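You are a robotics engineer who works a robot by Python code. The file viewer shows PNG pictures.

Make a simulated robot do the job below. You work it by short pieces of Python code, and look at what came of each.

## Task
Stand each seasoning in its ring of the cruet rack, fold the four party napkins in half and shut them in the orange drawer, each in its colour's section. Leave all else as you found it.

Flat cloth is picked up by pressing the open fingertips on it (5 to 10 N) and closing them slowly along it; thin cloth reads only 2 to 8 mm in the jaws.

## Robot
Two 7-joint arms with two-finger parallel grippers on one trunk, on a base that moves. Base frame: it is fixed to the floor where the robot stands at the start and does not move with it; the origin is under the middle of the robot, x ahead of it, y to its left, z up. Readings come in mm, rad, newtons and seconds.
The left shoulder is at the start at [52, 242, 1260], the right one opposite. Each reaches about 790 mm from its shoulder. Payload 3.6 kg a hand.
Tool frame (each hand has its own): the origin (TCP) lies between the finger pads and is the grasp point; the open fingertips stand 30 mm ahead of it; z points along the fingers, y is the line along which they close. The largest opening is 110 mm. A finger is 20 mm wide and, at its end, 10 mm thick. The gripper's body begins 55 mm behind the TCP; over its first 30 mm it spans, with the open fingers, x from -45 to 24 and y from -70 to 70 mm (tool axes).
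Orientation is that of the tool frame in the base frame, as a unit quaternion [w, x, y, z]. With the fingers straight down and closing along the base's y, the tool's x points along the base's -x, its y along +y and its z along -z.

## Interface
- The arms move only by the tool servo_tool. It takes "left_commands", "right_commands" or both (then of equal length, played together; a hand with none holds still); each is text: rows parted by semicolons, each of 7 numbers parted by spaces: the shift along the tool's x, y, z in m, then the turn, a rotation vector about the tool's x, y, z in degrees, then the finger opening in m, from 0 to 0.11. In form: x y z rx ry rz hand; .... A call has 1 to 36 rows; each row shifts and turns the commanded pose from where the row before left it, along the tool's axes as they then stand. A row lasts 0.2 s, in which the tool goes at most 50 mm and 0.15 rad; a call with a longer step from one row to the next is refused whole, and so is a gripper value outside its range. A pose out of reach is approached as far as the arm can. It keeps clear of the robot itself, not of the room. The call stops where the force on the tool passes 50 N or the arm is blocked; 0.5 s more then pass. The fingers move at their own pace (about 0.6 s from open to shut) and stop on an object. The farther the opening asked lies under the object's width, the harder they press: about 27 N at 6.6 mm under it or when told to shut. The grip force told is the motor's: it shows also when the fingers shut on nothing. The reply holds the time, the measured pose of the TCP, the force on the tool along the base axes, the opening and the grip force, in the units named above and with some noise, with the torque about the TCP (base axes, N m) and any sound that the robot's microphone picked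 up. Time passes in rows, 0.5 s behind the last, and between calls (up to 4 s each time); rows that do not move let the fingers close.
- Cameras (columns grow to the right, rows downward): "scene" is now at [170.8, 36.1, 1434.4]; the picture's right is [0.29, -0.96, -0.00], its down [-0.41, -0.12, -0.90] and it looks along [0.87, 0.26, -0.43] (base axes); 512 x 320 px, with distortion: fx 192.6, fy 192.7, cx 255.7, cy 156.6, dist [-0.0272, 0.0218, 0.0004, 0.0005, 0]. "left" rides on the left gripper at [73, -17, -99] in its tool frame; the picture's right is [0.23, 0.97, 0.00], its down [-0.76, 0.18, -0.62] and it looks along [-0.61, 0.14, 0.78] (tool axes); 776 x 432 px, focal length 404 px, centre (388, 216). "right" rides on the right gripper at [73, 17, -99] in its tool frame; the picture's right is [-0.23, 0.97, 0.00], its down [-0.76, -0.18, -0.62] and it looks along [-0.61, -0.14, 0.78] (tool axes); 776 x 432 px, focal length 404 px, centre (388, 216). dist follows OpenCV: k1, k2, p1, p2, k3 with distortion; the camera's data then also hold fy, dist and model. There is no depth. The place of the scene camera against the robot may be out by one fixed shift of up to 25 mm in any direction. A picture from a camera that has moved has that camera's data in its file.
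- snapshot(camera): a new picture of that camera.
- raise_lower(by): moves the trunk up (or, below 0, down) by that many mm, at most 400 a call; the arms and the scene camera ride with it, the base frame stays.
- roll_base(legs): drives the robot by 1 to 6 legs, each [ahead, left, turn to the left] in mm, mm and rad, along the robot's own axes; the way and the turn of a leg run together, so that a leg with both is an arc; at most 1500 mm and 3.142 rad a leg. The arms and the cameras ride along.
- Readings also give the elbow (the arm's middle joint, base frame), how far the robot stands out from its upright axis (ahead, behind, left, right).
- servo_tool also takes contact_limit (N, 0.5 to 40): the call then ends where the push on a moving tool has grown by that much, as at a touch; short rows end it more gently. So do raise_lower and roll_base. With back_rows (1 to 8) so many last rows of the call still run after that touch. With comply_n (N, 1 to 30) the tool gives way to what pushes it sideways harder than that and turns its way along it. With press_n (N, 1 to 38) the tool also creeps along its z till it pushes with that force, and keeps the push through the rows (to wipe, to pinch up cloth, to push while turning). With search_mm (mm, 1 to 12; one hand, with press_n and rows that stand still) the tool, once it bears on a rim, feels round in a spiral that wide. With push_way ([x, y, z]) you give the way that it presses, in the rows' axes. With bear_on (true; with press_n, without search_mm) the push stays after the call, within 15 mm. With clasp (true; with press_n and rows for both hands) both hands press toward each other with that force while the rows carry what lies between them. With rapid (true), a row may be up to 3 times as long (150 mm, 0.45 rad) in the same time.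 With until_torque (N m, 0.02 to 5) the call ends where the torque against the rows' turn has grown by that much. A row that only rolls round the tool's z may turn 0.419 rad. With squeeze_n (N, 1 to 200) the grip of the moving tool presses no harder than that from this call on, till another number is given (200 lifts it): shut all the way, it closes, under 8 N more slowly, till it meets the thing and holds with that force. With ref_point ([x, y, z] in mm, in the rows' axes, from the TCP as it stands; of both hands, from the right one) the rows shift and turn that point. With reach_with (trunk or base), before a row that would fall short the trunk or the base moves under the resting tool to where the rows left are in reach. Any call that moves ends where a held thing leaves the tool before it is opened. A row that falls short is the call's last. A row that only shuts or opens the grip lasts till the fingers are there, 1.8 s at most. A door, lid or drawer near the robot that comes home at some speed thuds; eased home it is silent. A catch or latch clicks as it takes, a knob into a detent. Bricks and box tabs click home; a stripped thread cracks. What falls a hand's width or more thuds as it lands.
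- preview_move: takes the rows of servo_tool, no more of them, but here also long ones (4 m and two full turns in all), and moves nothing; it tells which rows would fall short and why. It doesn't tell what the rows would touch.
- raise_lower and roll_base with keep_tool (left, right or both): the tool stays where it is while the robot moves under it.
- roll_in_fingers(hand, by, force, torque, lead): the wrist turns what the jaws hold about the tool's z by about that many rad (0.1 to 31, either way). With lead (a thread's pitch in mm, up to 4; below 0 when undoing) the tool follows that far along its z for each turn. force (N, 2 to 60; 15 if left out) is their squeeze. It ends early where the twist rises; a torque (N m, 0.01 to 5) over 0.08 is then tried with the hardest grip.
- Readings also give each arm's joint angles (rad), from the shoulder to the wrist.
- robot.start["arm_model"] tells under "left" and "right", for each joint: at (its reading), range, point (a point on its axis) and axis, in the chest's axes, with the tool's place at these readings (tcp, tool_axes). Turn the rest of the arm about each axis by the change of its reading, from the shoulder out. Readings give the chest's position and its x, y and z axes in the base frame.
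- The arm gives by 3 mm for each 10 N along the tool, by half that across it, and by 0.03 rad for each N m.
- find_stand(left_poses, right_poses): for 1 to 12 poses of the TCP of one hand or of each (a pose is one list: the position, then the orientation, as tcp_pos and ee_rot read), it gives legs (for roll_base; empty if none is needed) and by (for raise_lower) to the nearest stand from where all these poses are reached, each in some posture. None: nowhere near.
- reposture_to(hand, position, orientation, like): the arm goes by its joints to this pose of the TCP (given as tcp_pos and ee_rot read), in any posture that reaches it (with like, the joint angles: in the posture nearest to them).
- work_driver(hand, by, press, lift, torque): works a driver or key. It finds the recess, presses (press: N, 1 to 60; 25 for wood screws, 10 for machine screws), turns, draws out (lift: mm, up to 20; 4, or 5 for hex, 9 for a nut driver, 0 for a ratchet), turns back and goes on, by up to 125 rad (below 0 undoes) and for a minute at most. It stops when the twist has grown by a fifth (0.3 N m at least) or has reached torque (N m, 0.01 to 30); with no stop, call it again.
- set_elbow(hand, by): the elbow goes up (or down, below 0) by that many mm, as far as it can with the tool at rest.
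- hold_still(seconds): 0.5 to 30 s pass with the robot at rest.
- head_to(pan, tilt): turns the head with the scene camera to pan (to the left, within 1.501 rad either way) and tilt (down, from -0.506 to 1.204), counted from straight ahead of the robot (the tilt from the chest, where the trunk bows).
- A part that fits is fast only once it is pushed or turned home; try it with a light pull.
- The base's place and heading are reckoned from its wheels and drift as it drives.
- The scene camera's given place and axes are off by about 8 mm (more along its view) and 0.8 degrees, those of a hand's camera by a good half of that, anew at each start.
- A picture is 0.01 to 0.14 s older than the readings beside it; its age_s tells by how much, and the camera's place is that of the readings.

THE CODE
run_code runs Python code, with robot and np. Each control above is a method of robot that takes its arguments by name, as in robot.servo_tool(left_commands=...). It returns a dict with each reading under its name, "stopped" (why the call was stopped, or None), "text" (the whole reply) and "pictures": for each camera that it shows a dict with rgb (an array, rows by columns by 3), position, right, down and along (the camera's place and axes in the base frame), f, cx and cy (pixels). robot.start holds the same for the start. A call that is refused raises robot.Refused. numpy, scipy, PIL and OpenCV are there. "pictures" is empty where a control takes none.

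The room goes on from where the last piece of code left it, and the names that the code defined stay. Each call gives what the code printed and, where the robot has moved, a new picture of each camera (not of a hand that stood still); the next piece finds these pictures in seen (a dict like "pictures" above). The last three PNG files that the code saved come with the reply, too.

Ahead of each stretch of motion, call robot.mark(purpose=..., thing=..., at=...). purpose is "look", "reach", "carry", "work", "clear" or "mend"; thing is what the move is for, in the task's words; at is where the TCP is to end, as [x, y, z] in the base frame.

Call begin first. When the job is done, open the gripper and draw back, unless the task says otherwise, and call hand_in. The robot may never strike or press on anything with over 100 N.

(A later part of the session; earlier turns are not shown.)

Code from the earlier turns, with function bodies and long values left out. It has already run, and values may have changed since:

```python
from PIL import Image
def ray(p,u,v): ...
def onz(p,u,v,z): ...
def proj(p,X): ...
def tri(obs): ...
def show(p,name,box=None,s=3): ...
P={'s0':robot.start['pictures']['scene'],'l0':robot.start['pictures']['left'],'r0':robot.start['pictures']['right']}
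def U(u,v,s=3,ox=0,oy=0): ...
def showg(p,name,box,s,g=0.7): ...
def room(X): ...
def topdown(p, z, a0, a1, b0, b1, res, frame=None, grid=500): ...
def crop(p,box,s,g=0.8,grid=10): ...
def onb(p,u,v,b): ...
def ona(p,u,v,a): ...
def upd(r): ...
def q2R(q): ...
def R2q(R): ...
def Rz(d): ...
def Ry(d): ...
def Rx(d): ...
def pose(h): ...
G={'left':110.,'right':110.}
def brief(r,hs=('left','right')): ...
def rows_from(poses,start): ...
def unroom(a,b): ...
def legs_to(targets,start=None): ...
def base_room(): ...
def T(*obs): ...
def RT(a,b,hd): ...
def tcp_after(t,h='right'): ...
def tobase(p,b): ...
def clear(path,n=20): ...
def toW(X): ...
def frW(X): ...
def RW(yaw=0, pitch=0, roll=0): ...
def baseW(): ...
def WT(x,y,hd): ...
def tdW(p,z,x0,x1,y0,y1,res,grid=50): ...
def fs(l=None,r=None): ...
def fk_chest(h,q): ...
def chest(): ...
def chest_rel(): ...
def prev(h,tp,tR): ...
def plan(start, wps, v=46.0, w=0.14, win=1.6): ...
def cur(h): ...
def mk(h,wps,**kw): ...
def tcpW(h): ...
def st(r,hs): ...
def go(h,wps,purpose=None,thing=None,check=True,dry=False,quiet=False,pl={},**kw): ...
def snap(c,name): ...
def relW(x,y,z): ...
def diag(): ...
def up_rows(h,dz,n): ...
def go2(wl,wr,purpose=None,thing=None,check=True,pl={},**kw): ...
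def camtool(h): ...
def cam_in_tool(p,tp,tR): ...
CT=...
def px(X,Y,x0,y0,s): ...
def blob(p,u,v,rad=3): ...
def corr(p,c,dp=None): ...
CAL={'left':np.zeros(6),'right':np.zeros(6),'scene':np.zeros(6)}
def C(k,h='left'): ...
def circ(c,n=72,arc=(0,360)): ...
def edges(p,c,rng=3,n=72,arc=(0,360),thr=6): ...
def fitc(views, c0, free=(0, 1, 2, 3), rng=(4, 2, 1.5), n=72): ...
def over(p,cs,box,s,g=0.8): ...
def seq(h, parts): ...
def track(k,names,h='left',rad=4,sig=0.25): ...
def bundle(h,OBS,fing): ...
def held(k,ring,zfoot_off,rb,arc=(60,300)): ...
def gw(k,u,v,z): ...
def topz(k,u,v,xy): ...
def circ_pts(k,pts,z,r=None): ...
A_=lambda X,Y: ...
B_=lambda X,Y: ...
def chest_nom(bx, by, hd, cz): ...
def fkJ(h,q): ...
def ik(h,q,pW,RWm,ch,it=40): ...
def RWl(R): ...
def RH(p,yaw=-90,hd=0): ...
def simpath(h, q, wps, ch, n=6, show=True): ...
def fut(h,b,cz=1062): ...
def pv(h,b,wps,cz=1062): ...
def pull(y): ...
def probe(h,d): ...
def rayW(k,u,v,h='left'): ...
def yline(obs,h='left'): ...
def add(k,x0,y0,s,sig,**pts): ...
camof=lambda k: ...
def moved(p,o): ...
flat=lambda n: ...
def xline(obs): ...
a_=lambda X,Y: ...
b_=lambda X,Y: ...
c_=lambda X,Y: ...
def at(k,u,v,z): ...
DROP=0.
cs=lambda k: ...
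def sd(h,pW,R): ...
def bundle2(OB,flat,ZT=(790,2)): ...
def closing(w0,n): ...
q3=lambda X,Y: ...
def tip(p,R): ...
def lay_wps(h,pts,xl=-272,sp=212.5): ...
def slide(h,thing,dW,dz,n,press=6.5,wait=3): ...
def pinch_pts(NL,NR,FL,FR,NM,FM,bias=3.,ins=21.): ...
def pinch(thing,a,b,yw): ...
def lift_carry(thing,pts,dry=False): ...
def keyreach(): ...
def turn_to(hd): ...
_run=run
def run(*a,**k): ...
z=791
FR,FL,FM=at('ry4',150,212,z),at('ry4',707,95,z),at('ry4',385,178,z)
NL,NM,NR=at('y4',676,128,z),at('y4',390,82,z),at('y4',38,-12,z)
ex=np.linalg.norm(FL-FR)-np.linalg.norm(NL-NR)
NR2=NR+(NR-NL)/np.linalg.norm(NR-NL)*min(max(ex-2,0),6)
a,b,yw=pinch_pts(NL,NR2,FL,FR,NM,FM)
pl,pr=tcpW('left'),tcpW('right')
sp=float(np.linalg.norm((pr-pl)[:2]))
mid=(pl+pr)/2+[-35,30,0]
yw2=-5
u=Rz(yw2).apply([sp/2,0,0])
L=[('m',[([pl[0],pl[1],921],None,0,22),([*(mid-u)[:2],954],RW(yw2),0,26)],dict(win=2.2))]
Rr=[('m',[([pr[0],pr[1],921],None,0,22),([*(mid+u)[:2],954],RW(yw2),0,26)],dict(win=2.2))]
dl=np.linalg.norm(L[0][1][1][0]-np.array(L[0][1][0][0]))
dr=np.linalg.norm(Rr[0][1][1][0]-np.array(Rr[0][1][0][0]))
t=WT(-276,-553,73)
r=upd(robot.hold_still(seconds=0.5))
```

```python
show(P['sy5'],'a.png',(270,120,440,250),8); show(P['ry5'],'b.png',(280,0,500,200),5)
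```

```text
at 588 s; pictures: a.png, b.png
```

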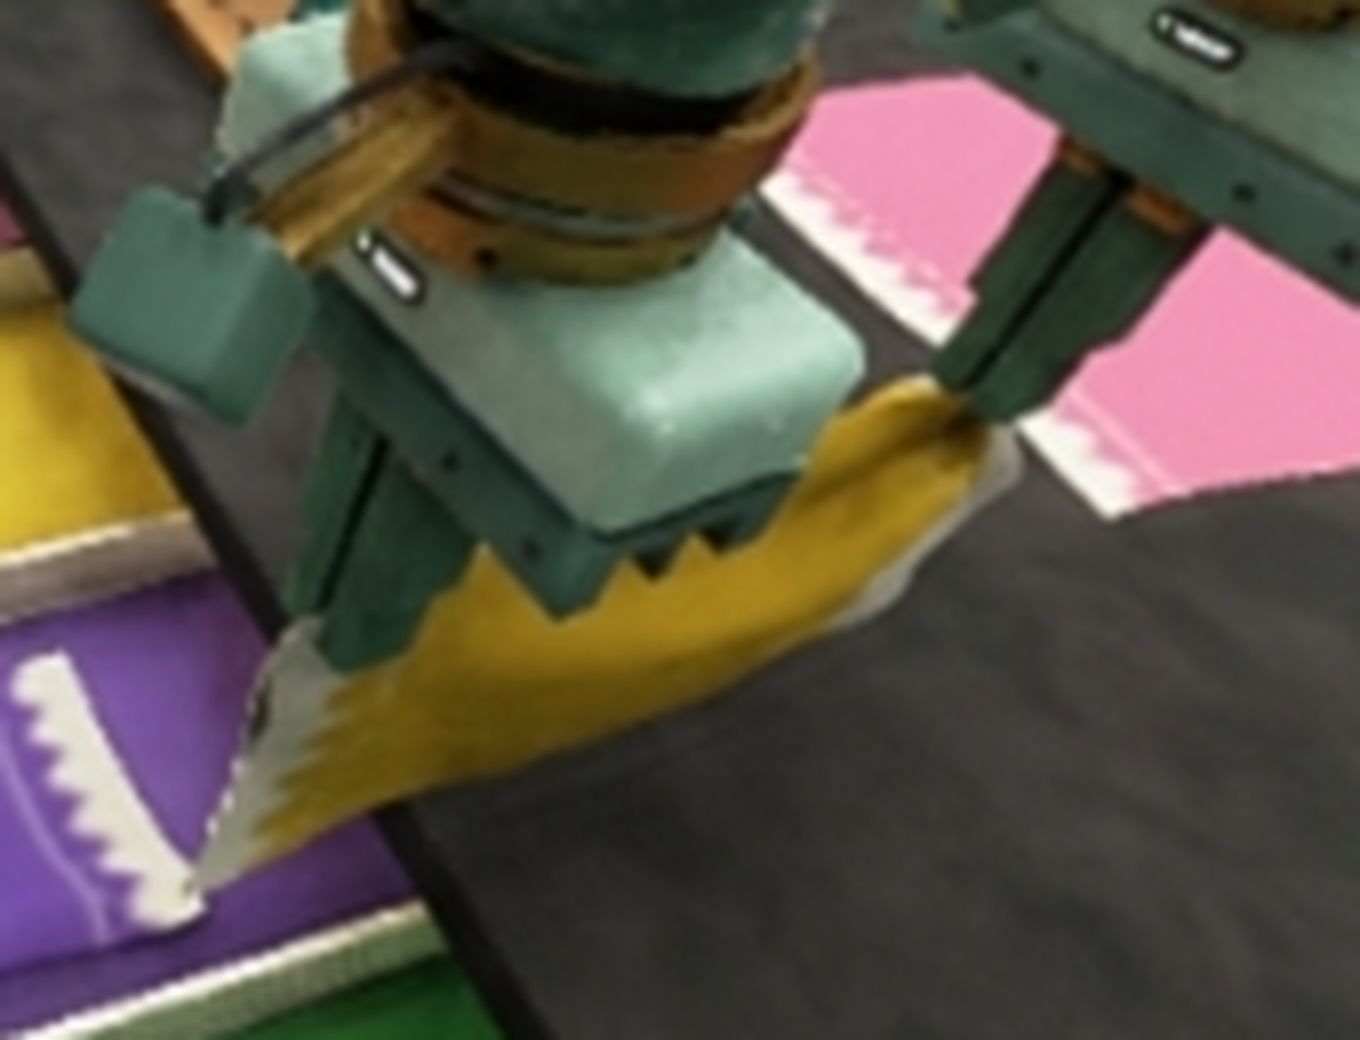

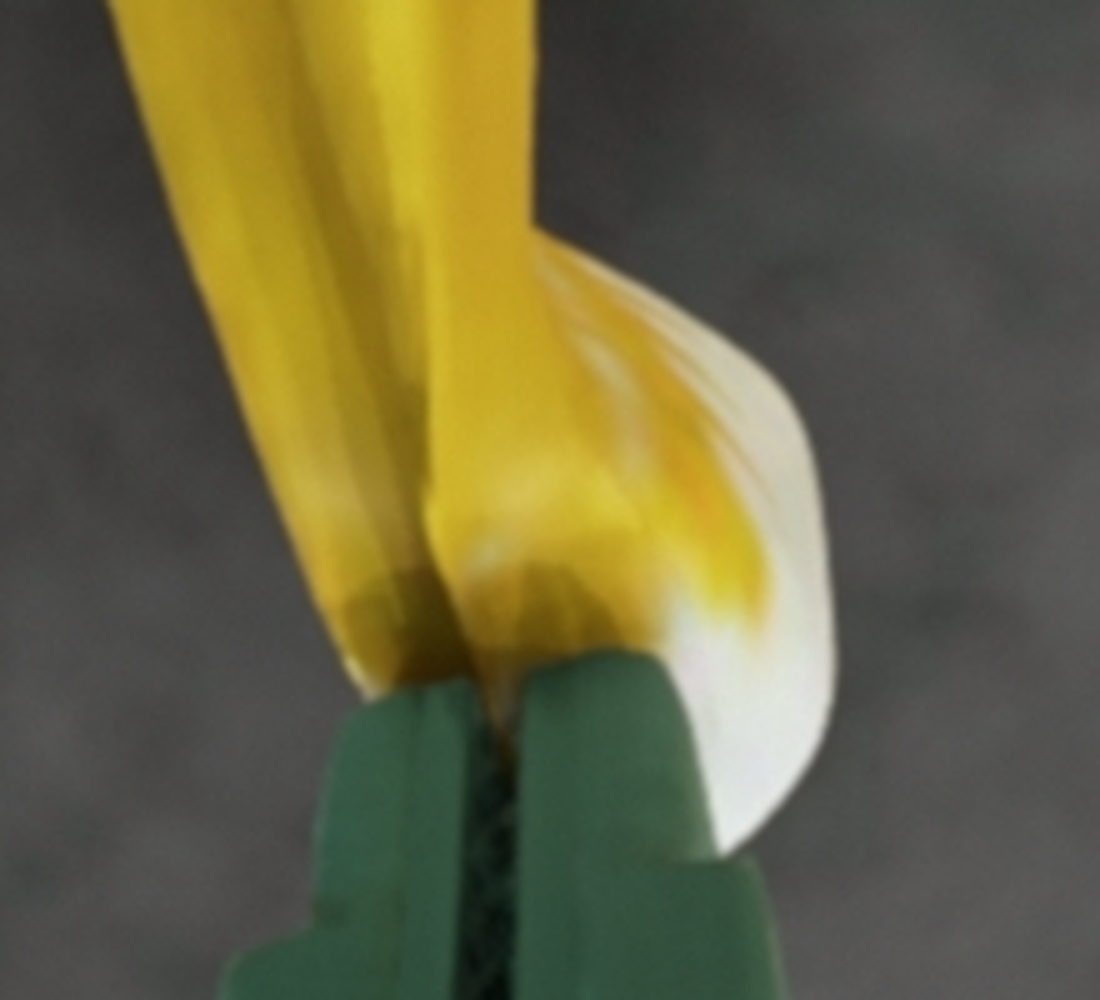

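```python
def camAt(h,pW,R):
    c=corr(CT[h],CAL[h]); q=dict(c); q['position']=frW(pW)+R.apply(c['position'])
    for a_ in('right','down','along'): q[a_]=R.apply(c[a_])
    return q
cr=camAt('right',[233.95,-268.98,821.4],RW(8.18)); cl=camAt('left',[26.27,-300,821.2],RW(7.97))
v=Rz(8.2).apply([0,1,0])
for nm,c,(u_,v_),p0,h0 in(('FR',cr,(153,239),FR,[233.95,-268.98]),('FL',cr,(702,124),FL,[233.95,-268.98]),('NL',cl,(696,147),NL,[26.27,-300]),('NR',cl,(26,14),NR,[26.27,-300])):
    p=toW(onz(c,u_,v_,791)); print(nm,p,'before %.1f after %.1f'%((p0[:2]-h0)@v[:2],(p[:2]-h0)@v[:2]))
pl,pr=tcpW('left'),tcpW('right'); n=np.cross(pr-pl,[0,0,1]); n/=np.linalg.norm(n)
for X,Y in((195,892),(400,800),(600,735),(760,662),(850,625),(1020,465)):
    o,d=rayW('sy5',*px(X,Y,270,120,8),'scene'); print(o+d*((pl-o)@n)/(d@n))
```

```text
FR [ 267.31 -375.4   791.  ] before -129.9 after -110.1
FL [ 230.24 -156.67  791.  ] before 125.4 after 111.7
NL [ -19.75 -194.83  791.  ] before 125.5 after 110.7
NR [  18.1  -412.94  791.  ] before -122.2 after -110.6
[-100.53 -198.58  811.04]
[ -32.61 -192.43  815.39]
[  48.36 -185.09  800.6 ]
[ 113.18 -179.22  804.67]
[ 153.9  -175.52  803.71]
[ 182.4  -172.94  872.58]
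at 588 s; pictures: none, as the robot has not moved
```

```python
print('div2',at('y5',525,172,713),at('y5',646,3,713),'div1',at('y5',684,216,713),at('y5',775,134,713),at('sy5',192,171,713),at('sy5',272,156,713),'edge',at('y5',5,22,789),at('y5',770,258,789),'panel',at('sy5',193,212,757),at('sy5',185,135,757))
def sync(A):
    prev={h:(tcpW(h),pose(h)[1]) for h in A}
    for i in range(len(A['left'])):
        Ls={}
        for h in A:
            p,R,g,v=A[h][i]; R=R if R is not None else prev[h][1]; d=np.linalg.norm(np.array(p)-prev[h][0]); Ls[h]=(d,max(d/v,(prev[h][1].inv()*R).magnitude()/0.13)); prev[h]=(np.array(p),R)
        T=max(v[1] for v in Ls.values())
        for h in A: A[h][i]=(*A[h][i][:3],Ls[h][0]/T)
    print({h:[sd(h,w[0],w[1] if w[1] is not None else RW(0)) for w in A[h]] for h in A}); return A
A=sync({'left':lay_wps('left',[(120,921,36,0,32,0),(141,799,38,0,26,0)],-272,209.5),'right':lay_wps('right',[(120,924,36,0,32,0),(141,805,38,0,26,0)],-272,209.5)})
r=run('carry','yellow napkin',left=[('m',A['left'],dict(win=2.2))],right=[('m',A['right'],dict(win=2.2))],dry=True)
```

```text
div2 [  9.04 -20.   713.  ] [-152.    -13.64  713.  ] div1 [  0.59 169.45 713.  ] [-103.56  174.94  713.  ] [-312.81  145.05  713.  ] [-10.54 142.4  713.  ] edge [ -14.27 -415.29  789.  ] [-20.23 192.54 789.  ] panel [-316.42  -51.3   757.  ] [-320.22  305.78  757.  ]
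{'left': [466, 489], 'right': [541, 566]}
19 rows: every row is in reach
at 588 s; pictures: scene
```

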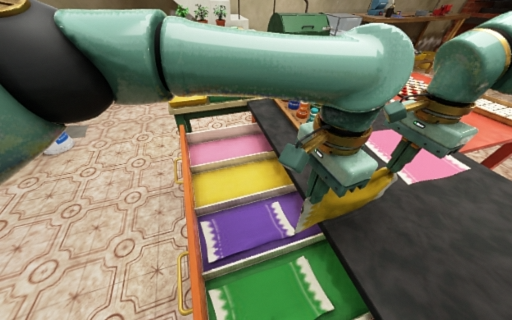

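```python
r=run('carry','yellow napkin',left=[('m',A['left'],dict(win=2.2))],right=[('m',A['right'],dict(win=2.2))],settle=0.5)
snap('scene','sy6'); snap('left','y6'); snap('right','ry6'); show(P['sy6'],'a.png',(130,80,390,280),5)
```

```text
19 rows, 5.6 s | None
t 593.1 stopped: None baseW [-278.06 -551.59   72.95]
  left W [-272.08  120.89  822.2 ] yaw,roll,pitch [-0.03 37.89 -0.52] F [ 0.8  -0.11  0.  ] w 2.1 gf 27.5 
    q [1.679, 0.445, -1.805, 1.454, 1.26, -1.466, 0.386] elbW [-500.83  -87.26 1104.3 ]
  right W [-62.22 124.82 825.6 ] yaw,roll,pitch [ 1.12 37.63  0.29] F [-0.39 -0.33 -0.3 ] w 1.7 gf 26.9 
    q [1.499, 0.11, -1.452, 0.88, -2.426, 1.031, -1.264] elbW [  73.14 -253.95 1059.5 ]
  >> left_mean force: [-0.49, -0.56, -0.42]
  >> right_mean force: [0.49, 0.75, -0.41]
at 593 s; pictures: scene, right, left, a.png
```

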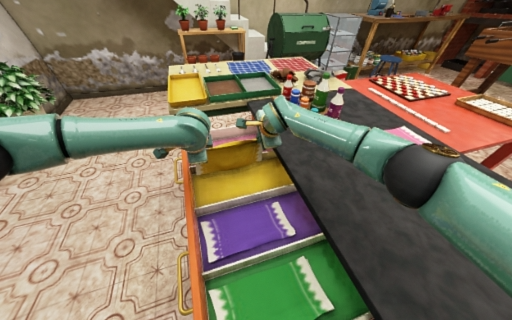

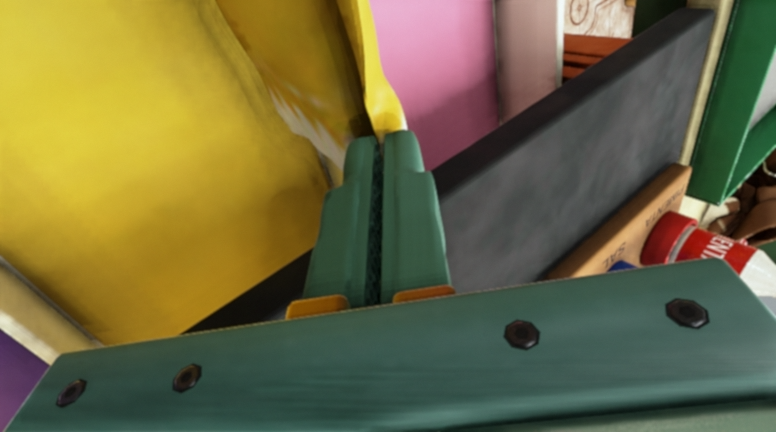

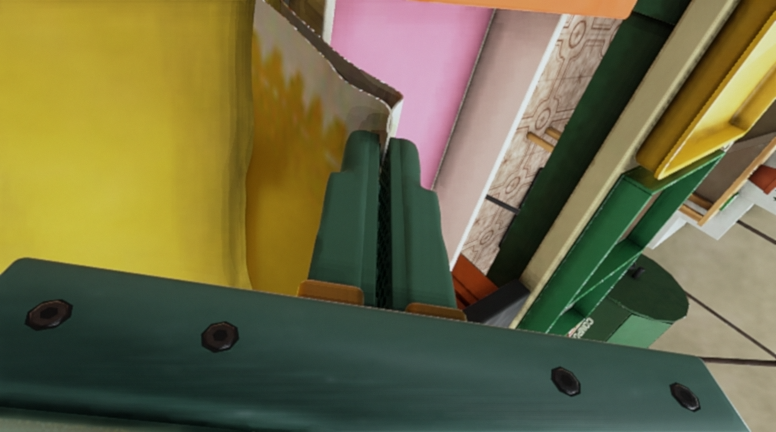

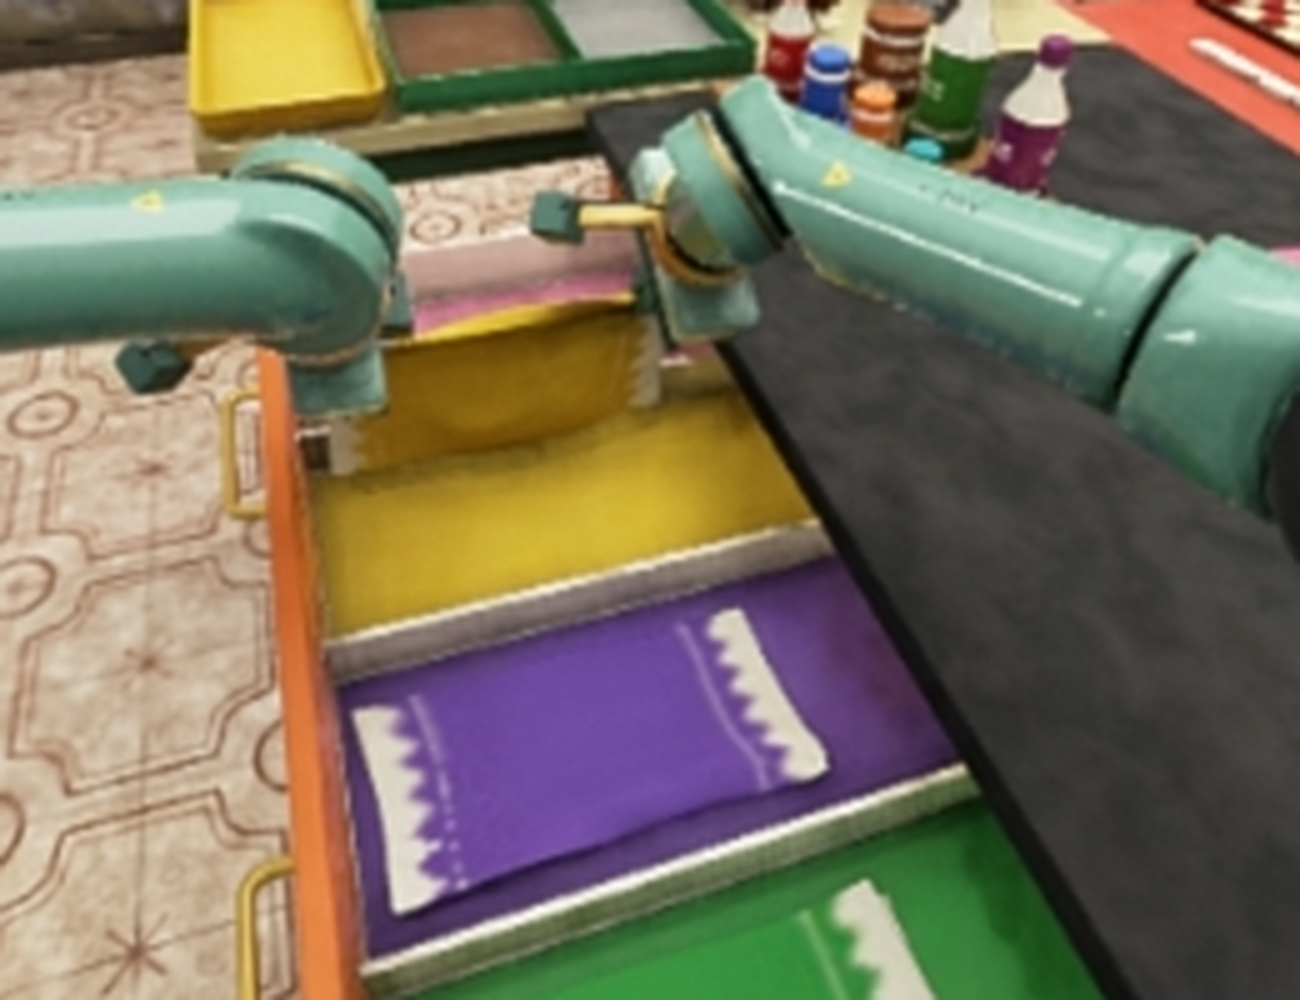

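```python
A=sync({'left':lay_wps('left',[(128,785,36,3,16,0),(78,736,27,7,16,0),(32,686,16,8,16,0)],-273,209.5),'right':lay_wps('right',[(125,790,36,3,16,0),(73,739,27,7,16,0),(27,688,16,8,16,0)],-273,209.5)})
r=run('carry','yellow napkin',left=[('m',A['left'],dict(win=2))],right=[('m',A['right'],dict(win=2))],settle=0.5)
snap('scene','sy7'); snap('left','y7'); snap('right','ry7'); show(P['sy7'],'a.png',(130,80,390,280),5)
```

```text
{'left': [485, 476, 482], 'right': [559, 547, 552]}
12 rows, 3.1 s | None
t 596.7 stopped: None baseW [-278.06 -551.59   72.95]
  left W [-270.84   27.52  714.9 ] yaw,roll,pitch [ 1.02 16.    0.26] F [ 1.   -0.01  0.2 ] w 2.1 gf 26.6 
    q [1.529, 0.436, -1.833, 1.475, 1.485, -1.417, 0.363] elbW [-501.39  -93.53 1059.4 ]
  right W [-65.09  24.51 716.9 ] yaw,roll,pitch [ 0.85 16.24  8.04] F [-2.36  0.06 -0.3 ] w 1.7 gf 27.1 
    q [1.456, 0.129, -1.707, 1.021, -2.4, 1.321, -1.19] elbW [  78.47 -258.33 1035.2 ]
  >> left_mean force: [-1.82, -1.03, -0.14]
  >> right_mean force: [1.8, 1.25, 0.05]
at 597 s; pictures: scene, right, left, a.png
```

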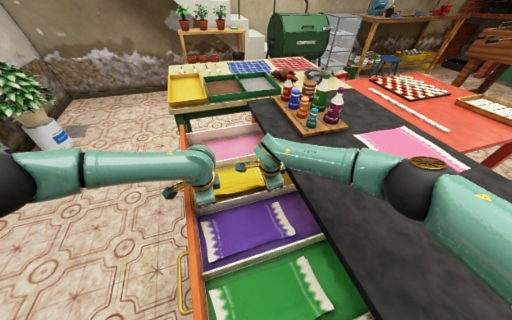

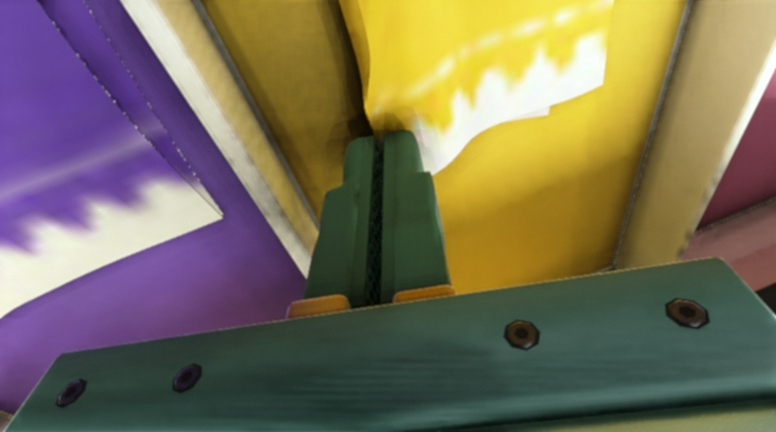

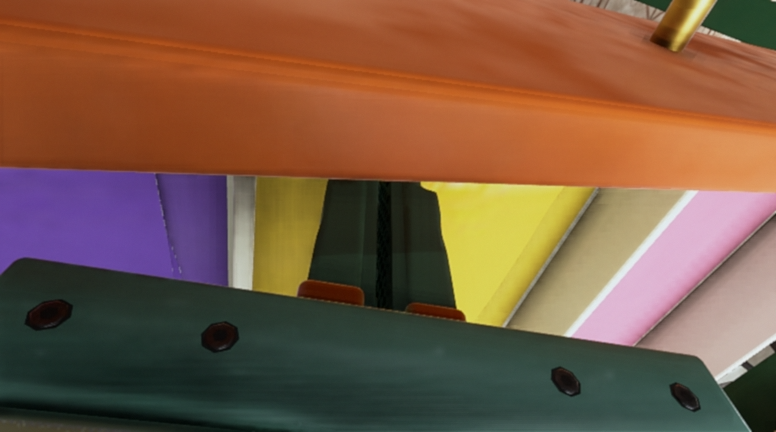

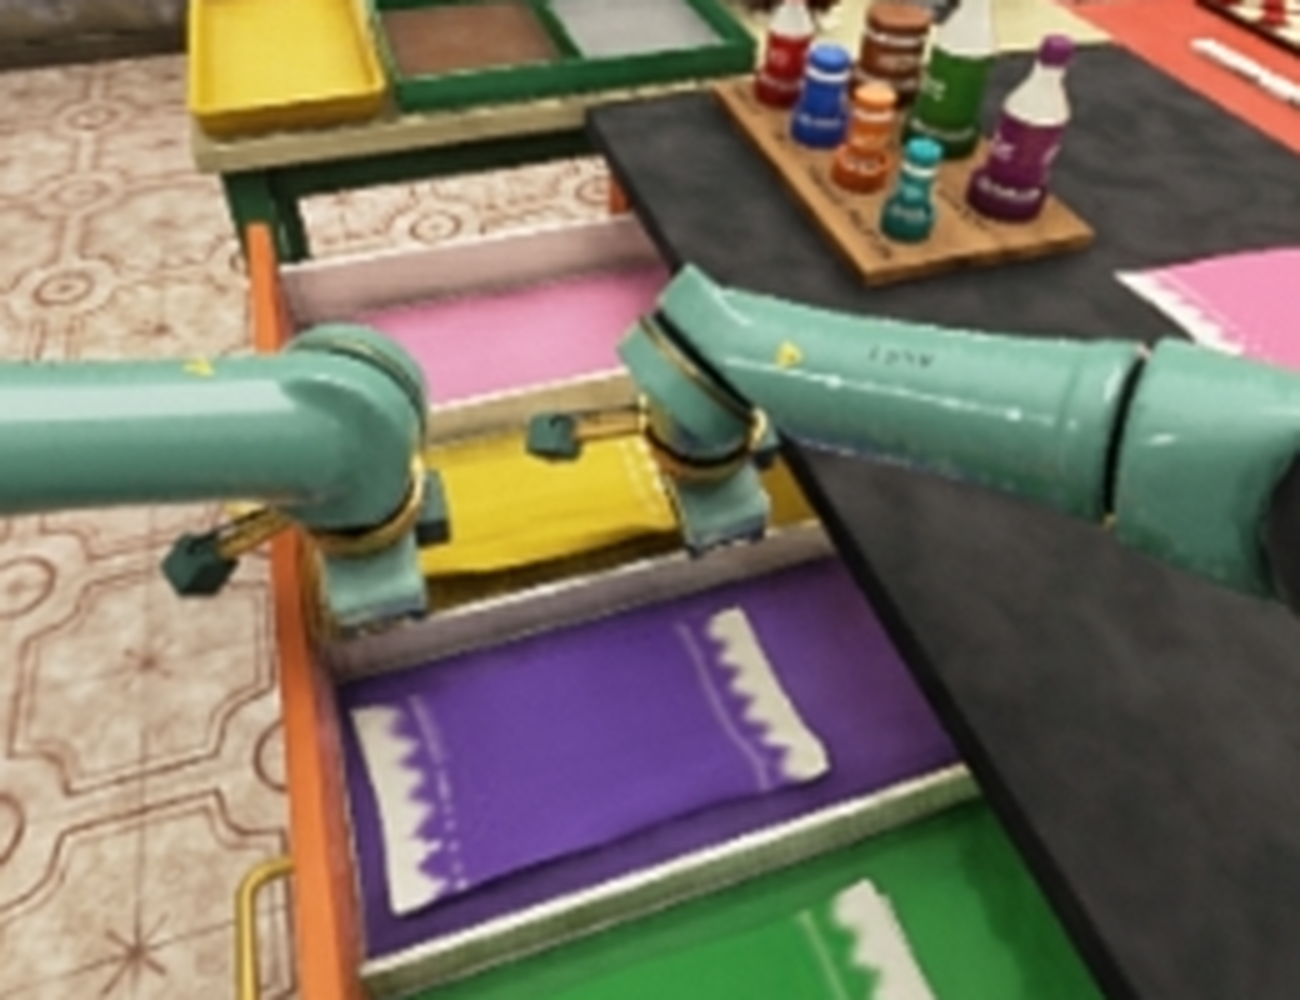

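```python
print(at('ry7',604,85,678),at('ry7',549,114,676),'tips',tcpW('right')+30*RWl(pose('right')[1])[:,2])
print('green',at('rp4',213,216,678),at('rp4',196,233,676))
show(P['ry7'],'a.png',(300,0,720,220),3.5); show(P['ry6'],'b.png',(180,0,460,220),5)
```

```text
[-47.61 132.04 678.  ] [-41.61 107.8  676.  ] tips [-61.01  32.88 688.38]
green [ -52.89 -214.74  678.  ] [ -45.8  -226.07  676.  ]
at 597 s; pictures: a.png, b.png
```

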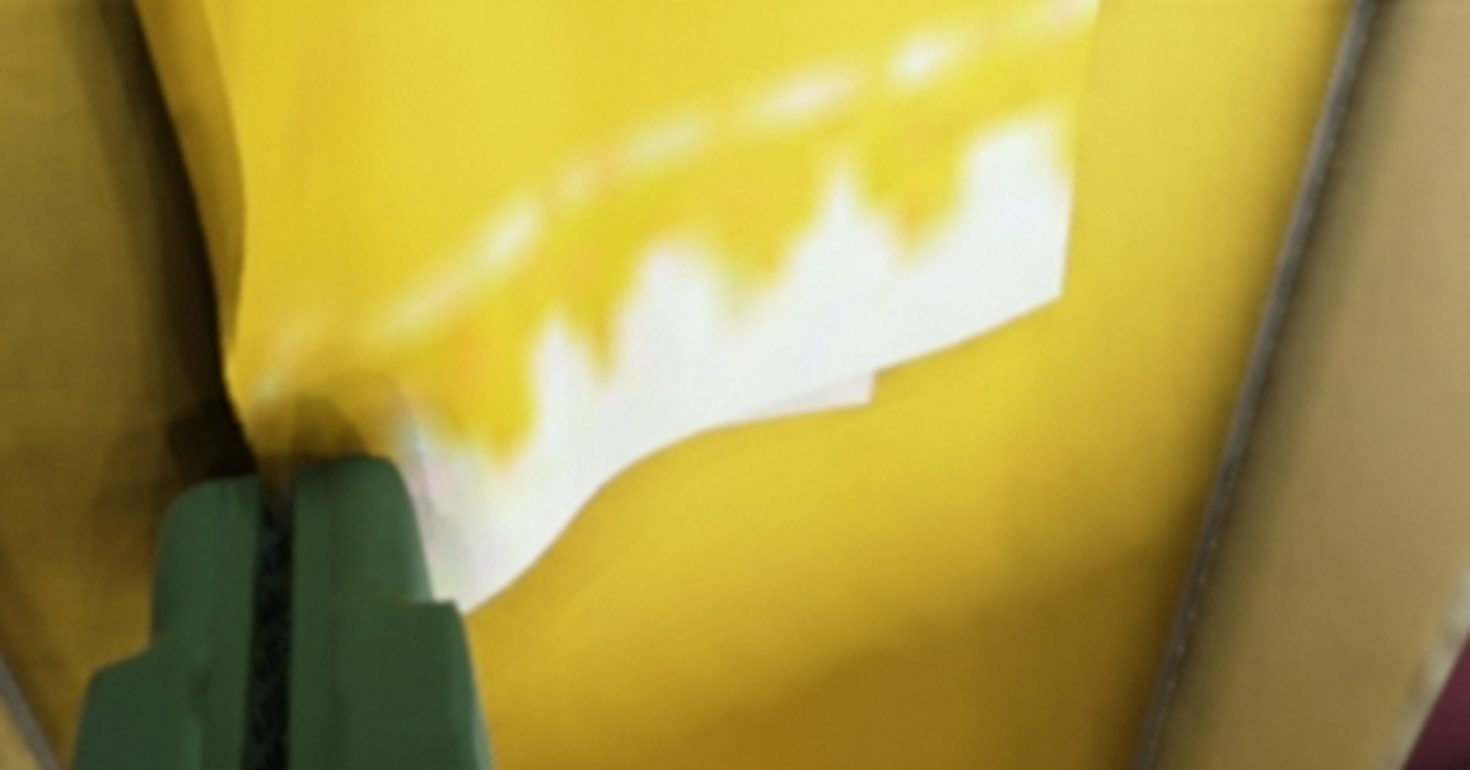

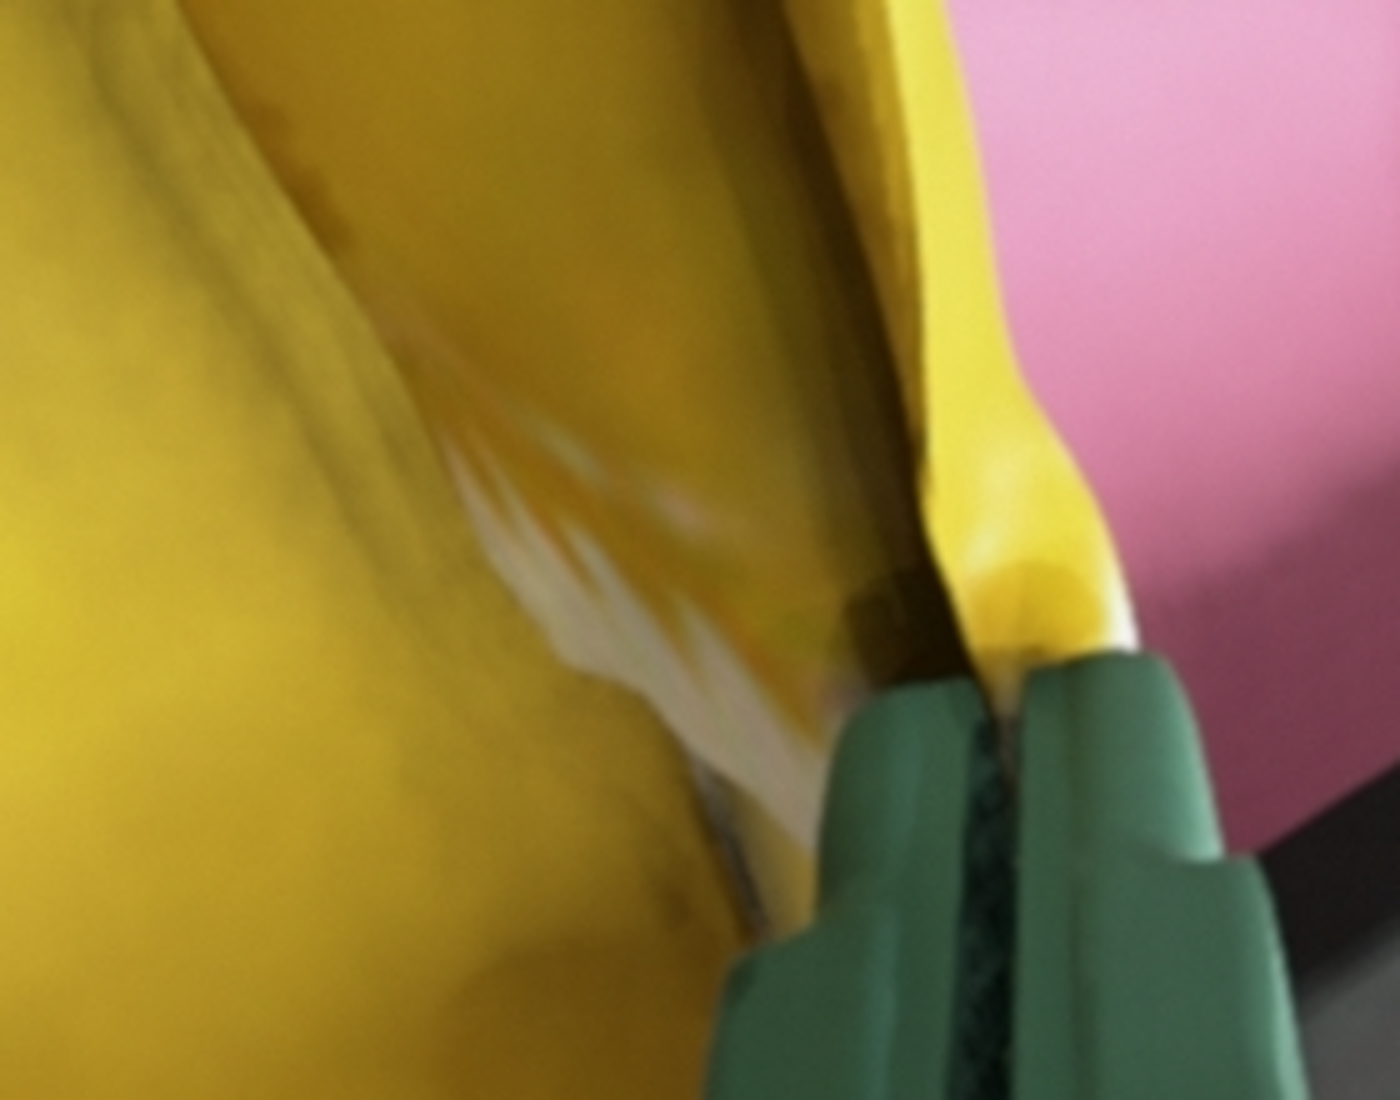

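```python
pl,pr=tcpW('left'),tcpW('right')
r=run('work','yellow napkin (even up the fold)',right=[('m',[(pr+[-1,-17,5],None,0,5)])],left=[('m',[(pl+[0,-5,2],None,0,1.5)])],settle=0.5)
snap('right','ry8'); snap('scene','sy8'); show(P['ry8'],'a.png',(300,0,720,220),3.5)
```

```text
6 rows, 2.4 s | None
t 599.6 stopped: None baseW [-278.06 -551.59   72.95]
  left W [-271.88   21.12  717.3 ] yaw,roll,pitch [ 1.11 16.03  0.17] F [-0.28 -0.04 -0.3 ] w 2.1 gf 26.4 
    q [1.534, 0.443, -1.834, 1.506, 1.485, -1.431, 0.391] elbW [-500.93  -90.98 1062.4 ]
  right W [-70.82   5.81 722.6 ] yaw,roll,pitch [ 1.03 16.16  8.29] F [ 0.06  1.22 -0.5 ] w 1.7 gf 27.3 
    q [1.471, 0.182, -1.731, 1.162, -2.436, 1.356, -1.108] elbW [  92.93 -265.47 1038.7 ]
  >> left_mean force: [-0.33, -0.2, 0.03]
  >> right_mean force: [-0.03, -0.13, 0.03]
at 600 s; pictures: scene, right, left, a.png
```

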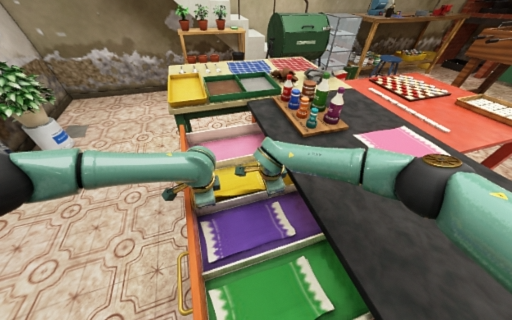

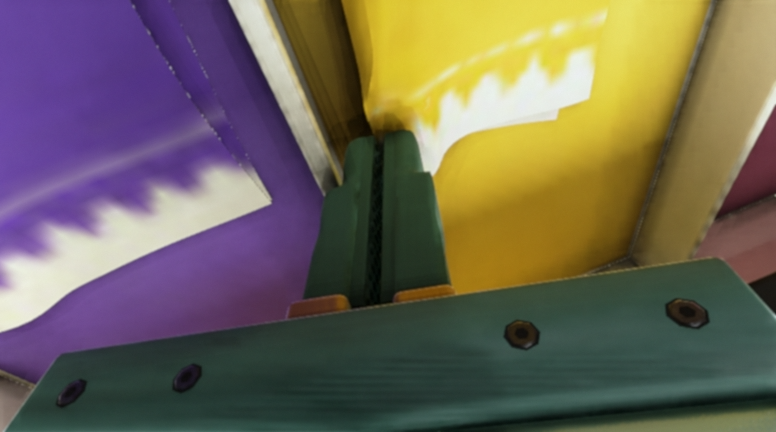

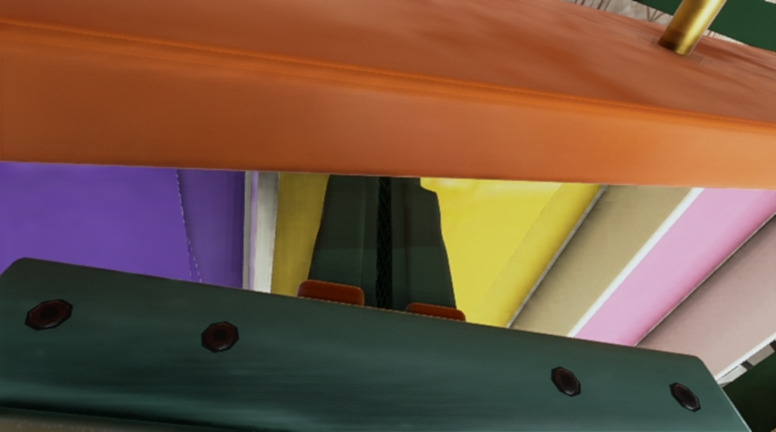

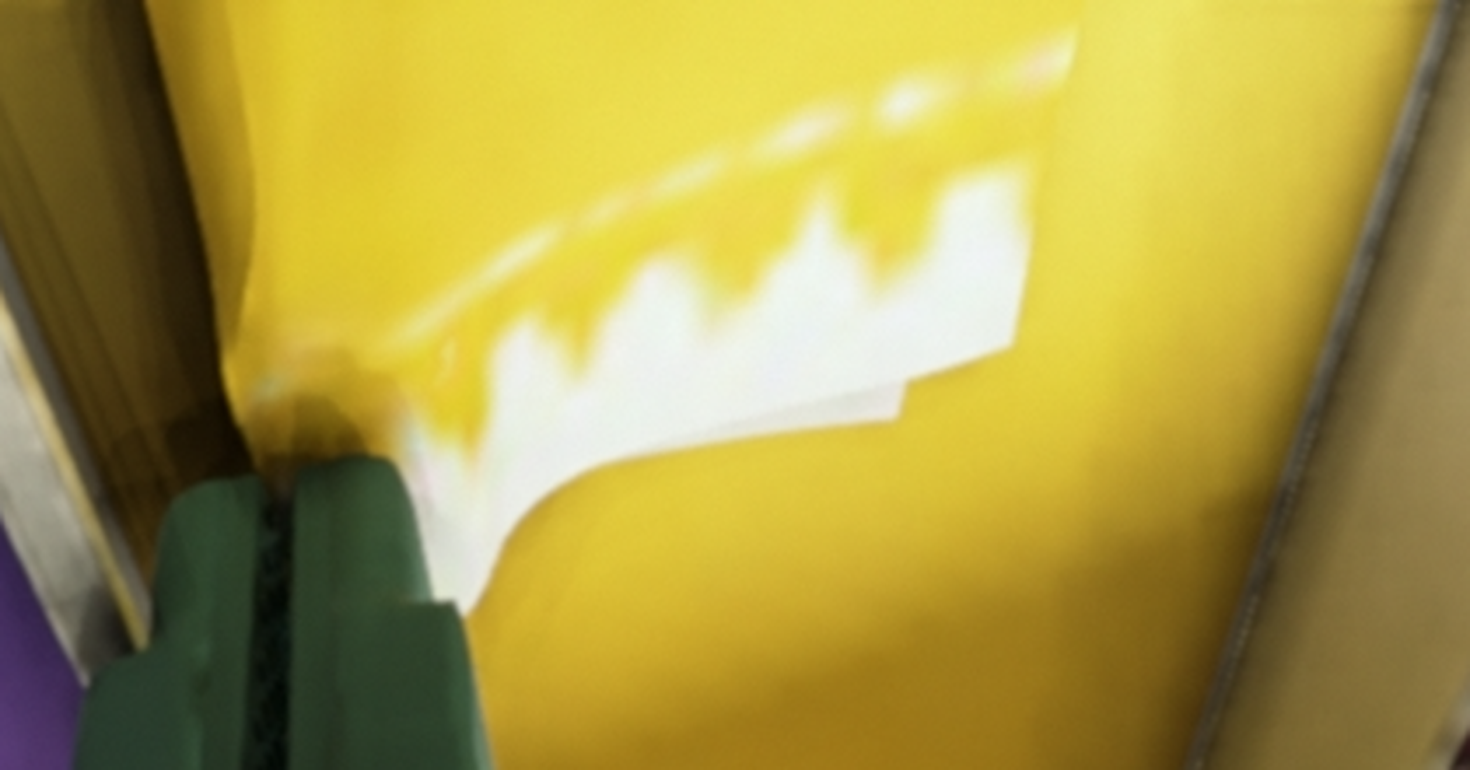

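```python
print(at('ry8',589,99,678),at('ry8',556,119,676))
pl,pr=tcpW('left'),tcpW('right'); Rp=RW(0,22)
L=[('g',[10,17]),('m',[(pl+[0,-3,8],None,17,8),(pl+[0,-2,60],None,17,25),([-240,-40,880],RW(0),30,40),([-205,-130,905],RW(0),44,30)])]
Rr=[('g',[7,11]),('m',[(pr+[0,1,8],None,11,8),(pr+[-3,2,55],None,16,25),([-66,-10,865],RW(0,10,5),30,40),([200,-70,872],Rp,70,44),(tip([334,-81,815],Rp),Rp,90,32)])]
print([sd('right',w[0],w[1] if w[1] is not None else RW(0)) for w in Rr[1][1]])
r=run('clear','yellow napkin',left=L,right=Rr,settle=0.5)
snap('scene','sk1'); snap('left','k1'); snap('right','rk1'); show(P['sk1'],'a.png',(130,80,390,280),5)
```

```text
[-44.69 111.37 678.  ] [-38.7   96.89 676.  ]
[578, 568, 524, 513, 562]
19 rows, 5.7 s | None
t 605.8 stopped: None baseW [-278.06 -551.59   72.95]
  left W [-203.97 -132.17  903.5 ] yaw,roll,pitch [0.35 0.18 0.18] F [ 0.18 -0.26 -0.6 ] w 43.8 gf 0.1 
    q [1.957, 0.293, -1.761, 1.82, 2.248, -1.709, 0.754] elbW [-458.28  -89.45 1188.3 ]
  right W [322.73 -82.28 841.1 ] yaw,roll,pitch [-0.15  0.16 21.73] F [-0.51 -0.49 -0.4 ] w 90.5 gf 0.0 
    q [1.77, 0.709, -1.927, 0.941, -2.161, 1.518, -2.009] elbW [ 229.85 -350.13 1126.5 ]
  >> left_mean force: [-0.1, -0.08, -0.36]
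  >> right_mean force: [-0.13, 0.24, 0.69]
at 606 s; pictures: scene, right, left, a.png
```

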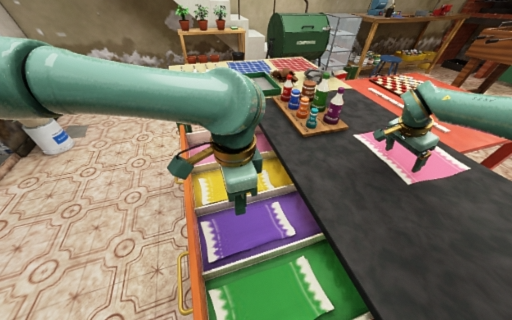

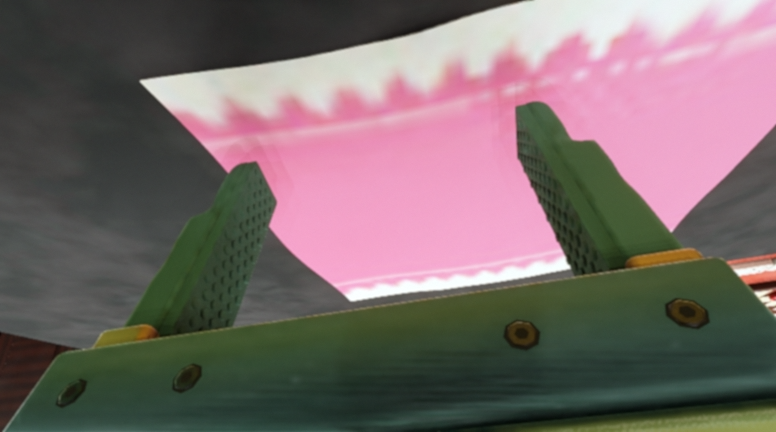

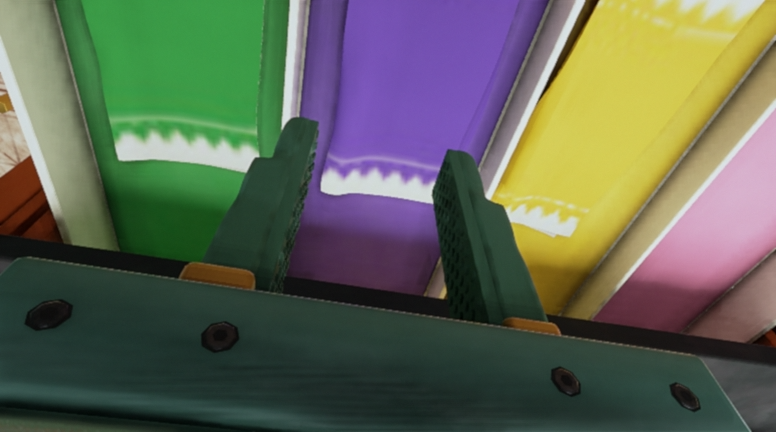

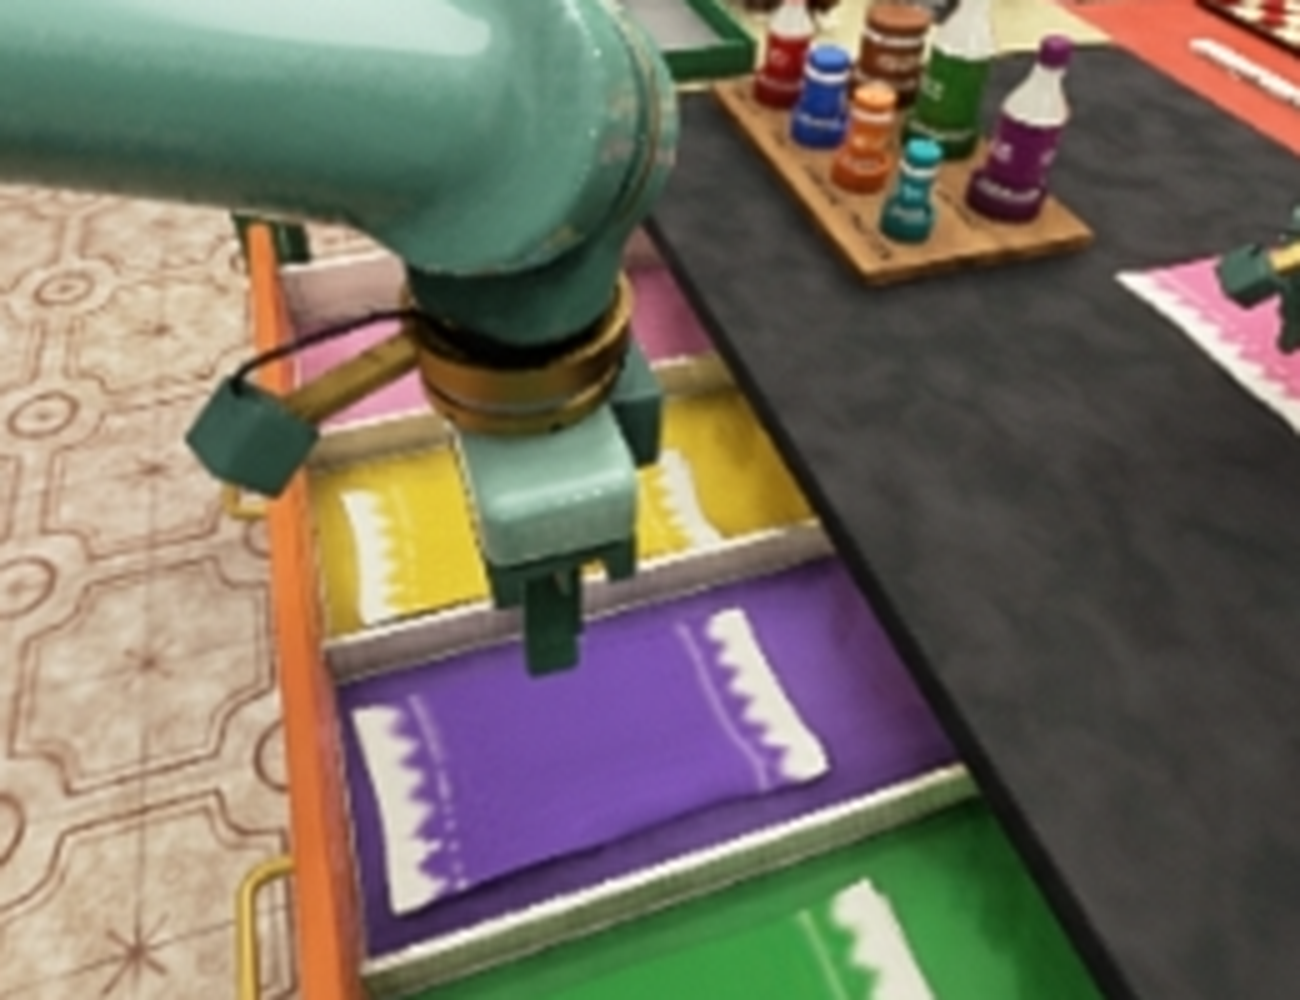

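```python
print(at('rk1',140,80,791),at('rk1',400,37,791),at('rk1',350,301,791))
r=slide('right','pink napkin',[-276,-140],13,18,press=7)
snap('scene','sk2'); snap('right','rk2')
Image.fromarray(tdW(cs('sk2'),791,-60,400,-400,60,0.5,50)).save('a.png')
```

```text
[ 294.33 -159.94  791.  ] [302.71 -69.89 791.  ] [ 560.16 -166.88  791.  ]
t 610.8 stopped: None baseW [-278.06 -551.59   72.95]
  right W [  53.88 -218.7   822.5 ] yaw,roll,pitch [ 0.54  0.12 22.88] F [19.44  9.11 32.5 ] w 89.5 gf 0.0 
    q [1.85, 0.756, -2.004, 2.133, -2.494, 1.883, -1.065] elbW [ 239.75 -364.62 1144.9 ]
  >> right joints allow a turn about the tool's z of: [4.189, -2.443]
at 611 s; pictures: scene, right, a.png
```

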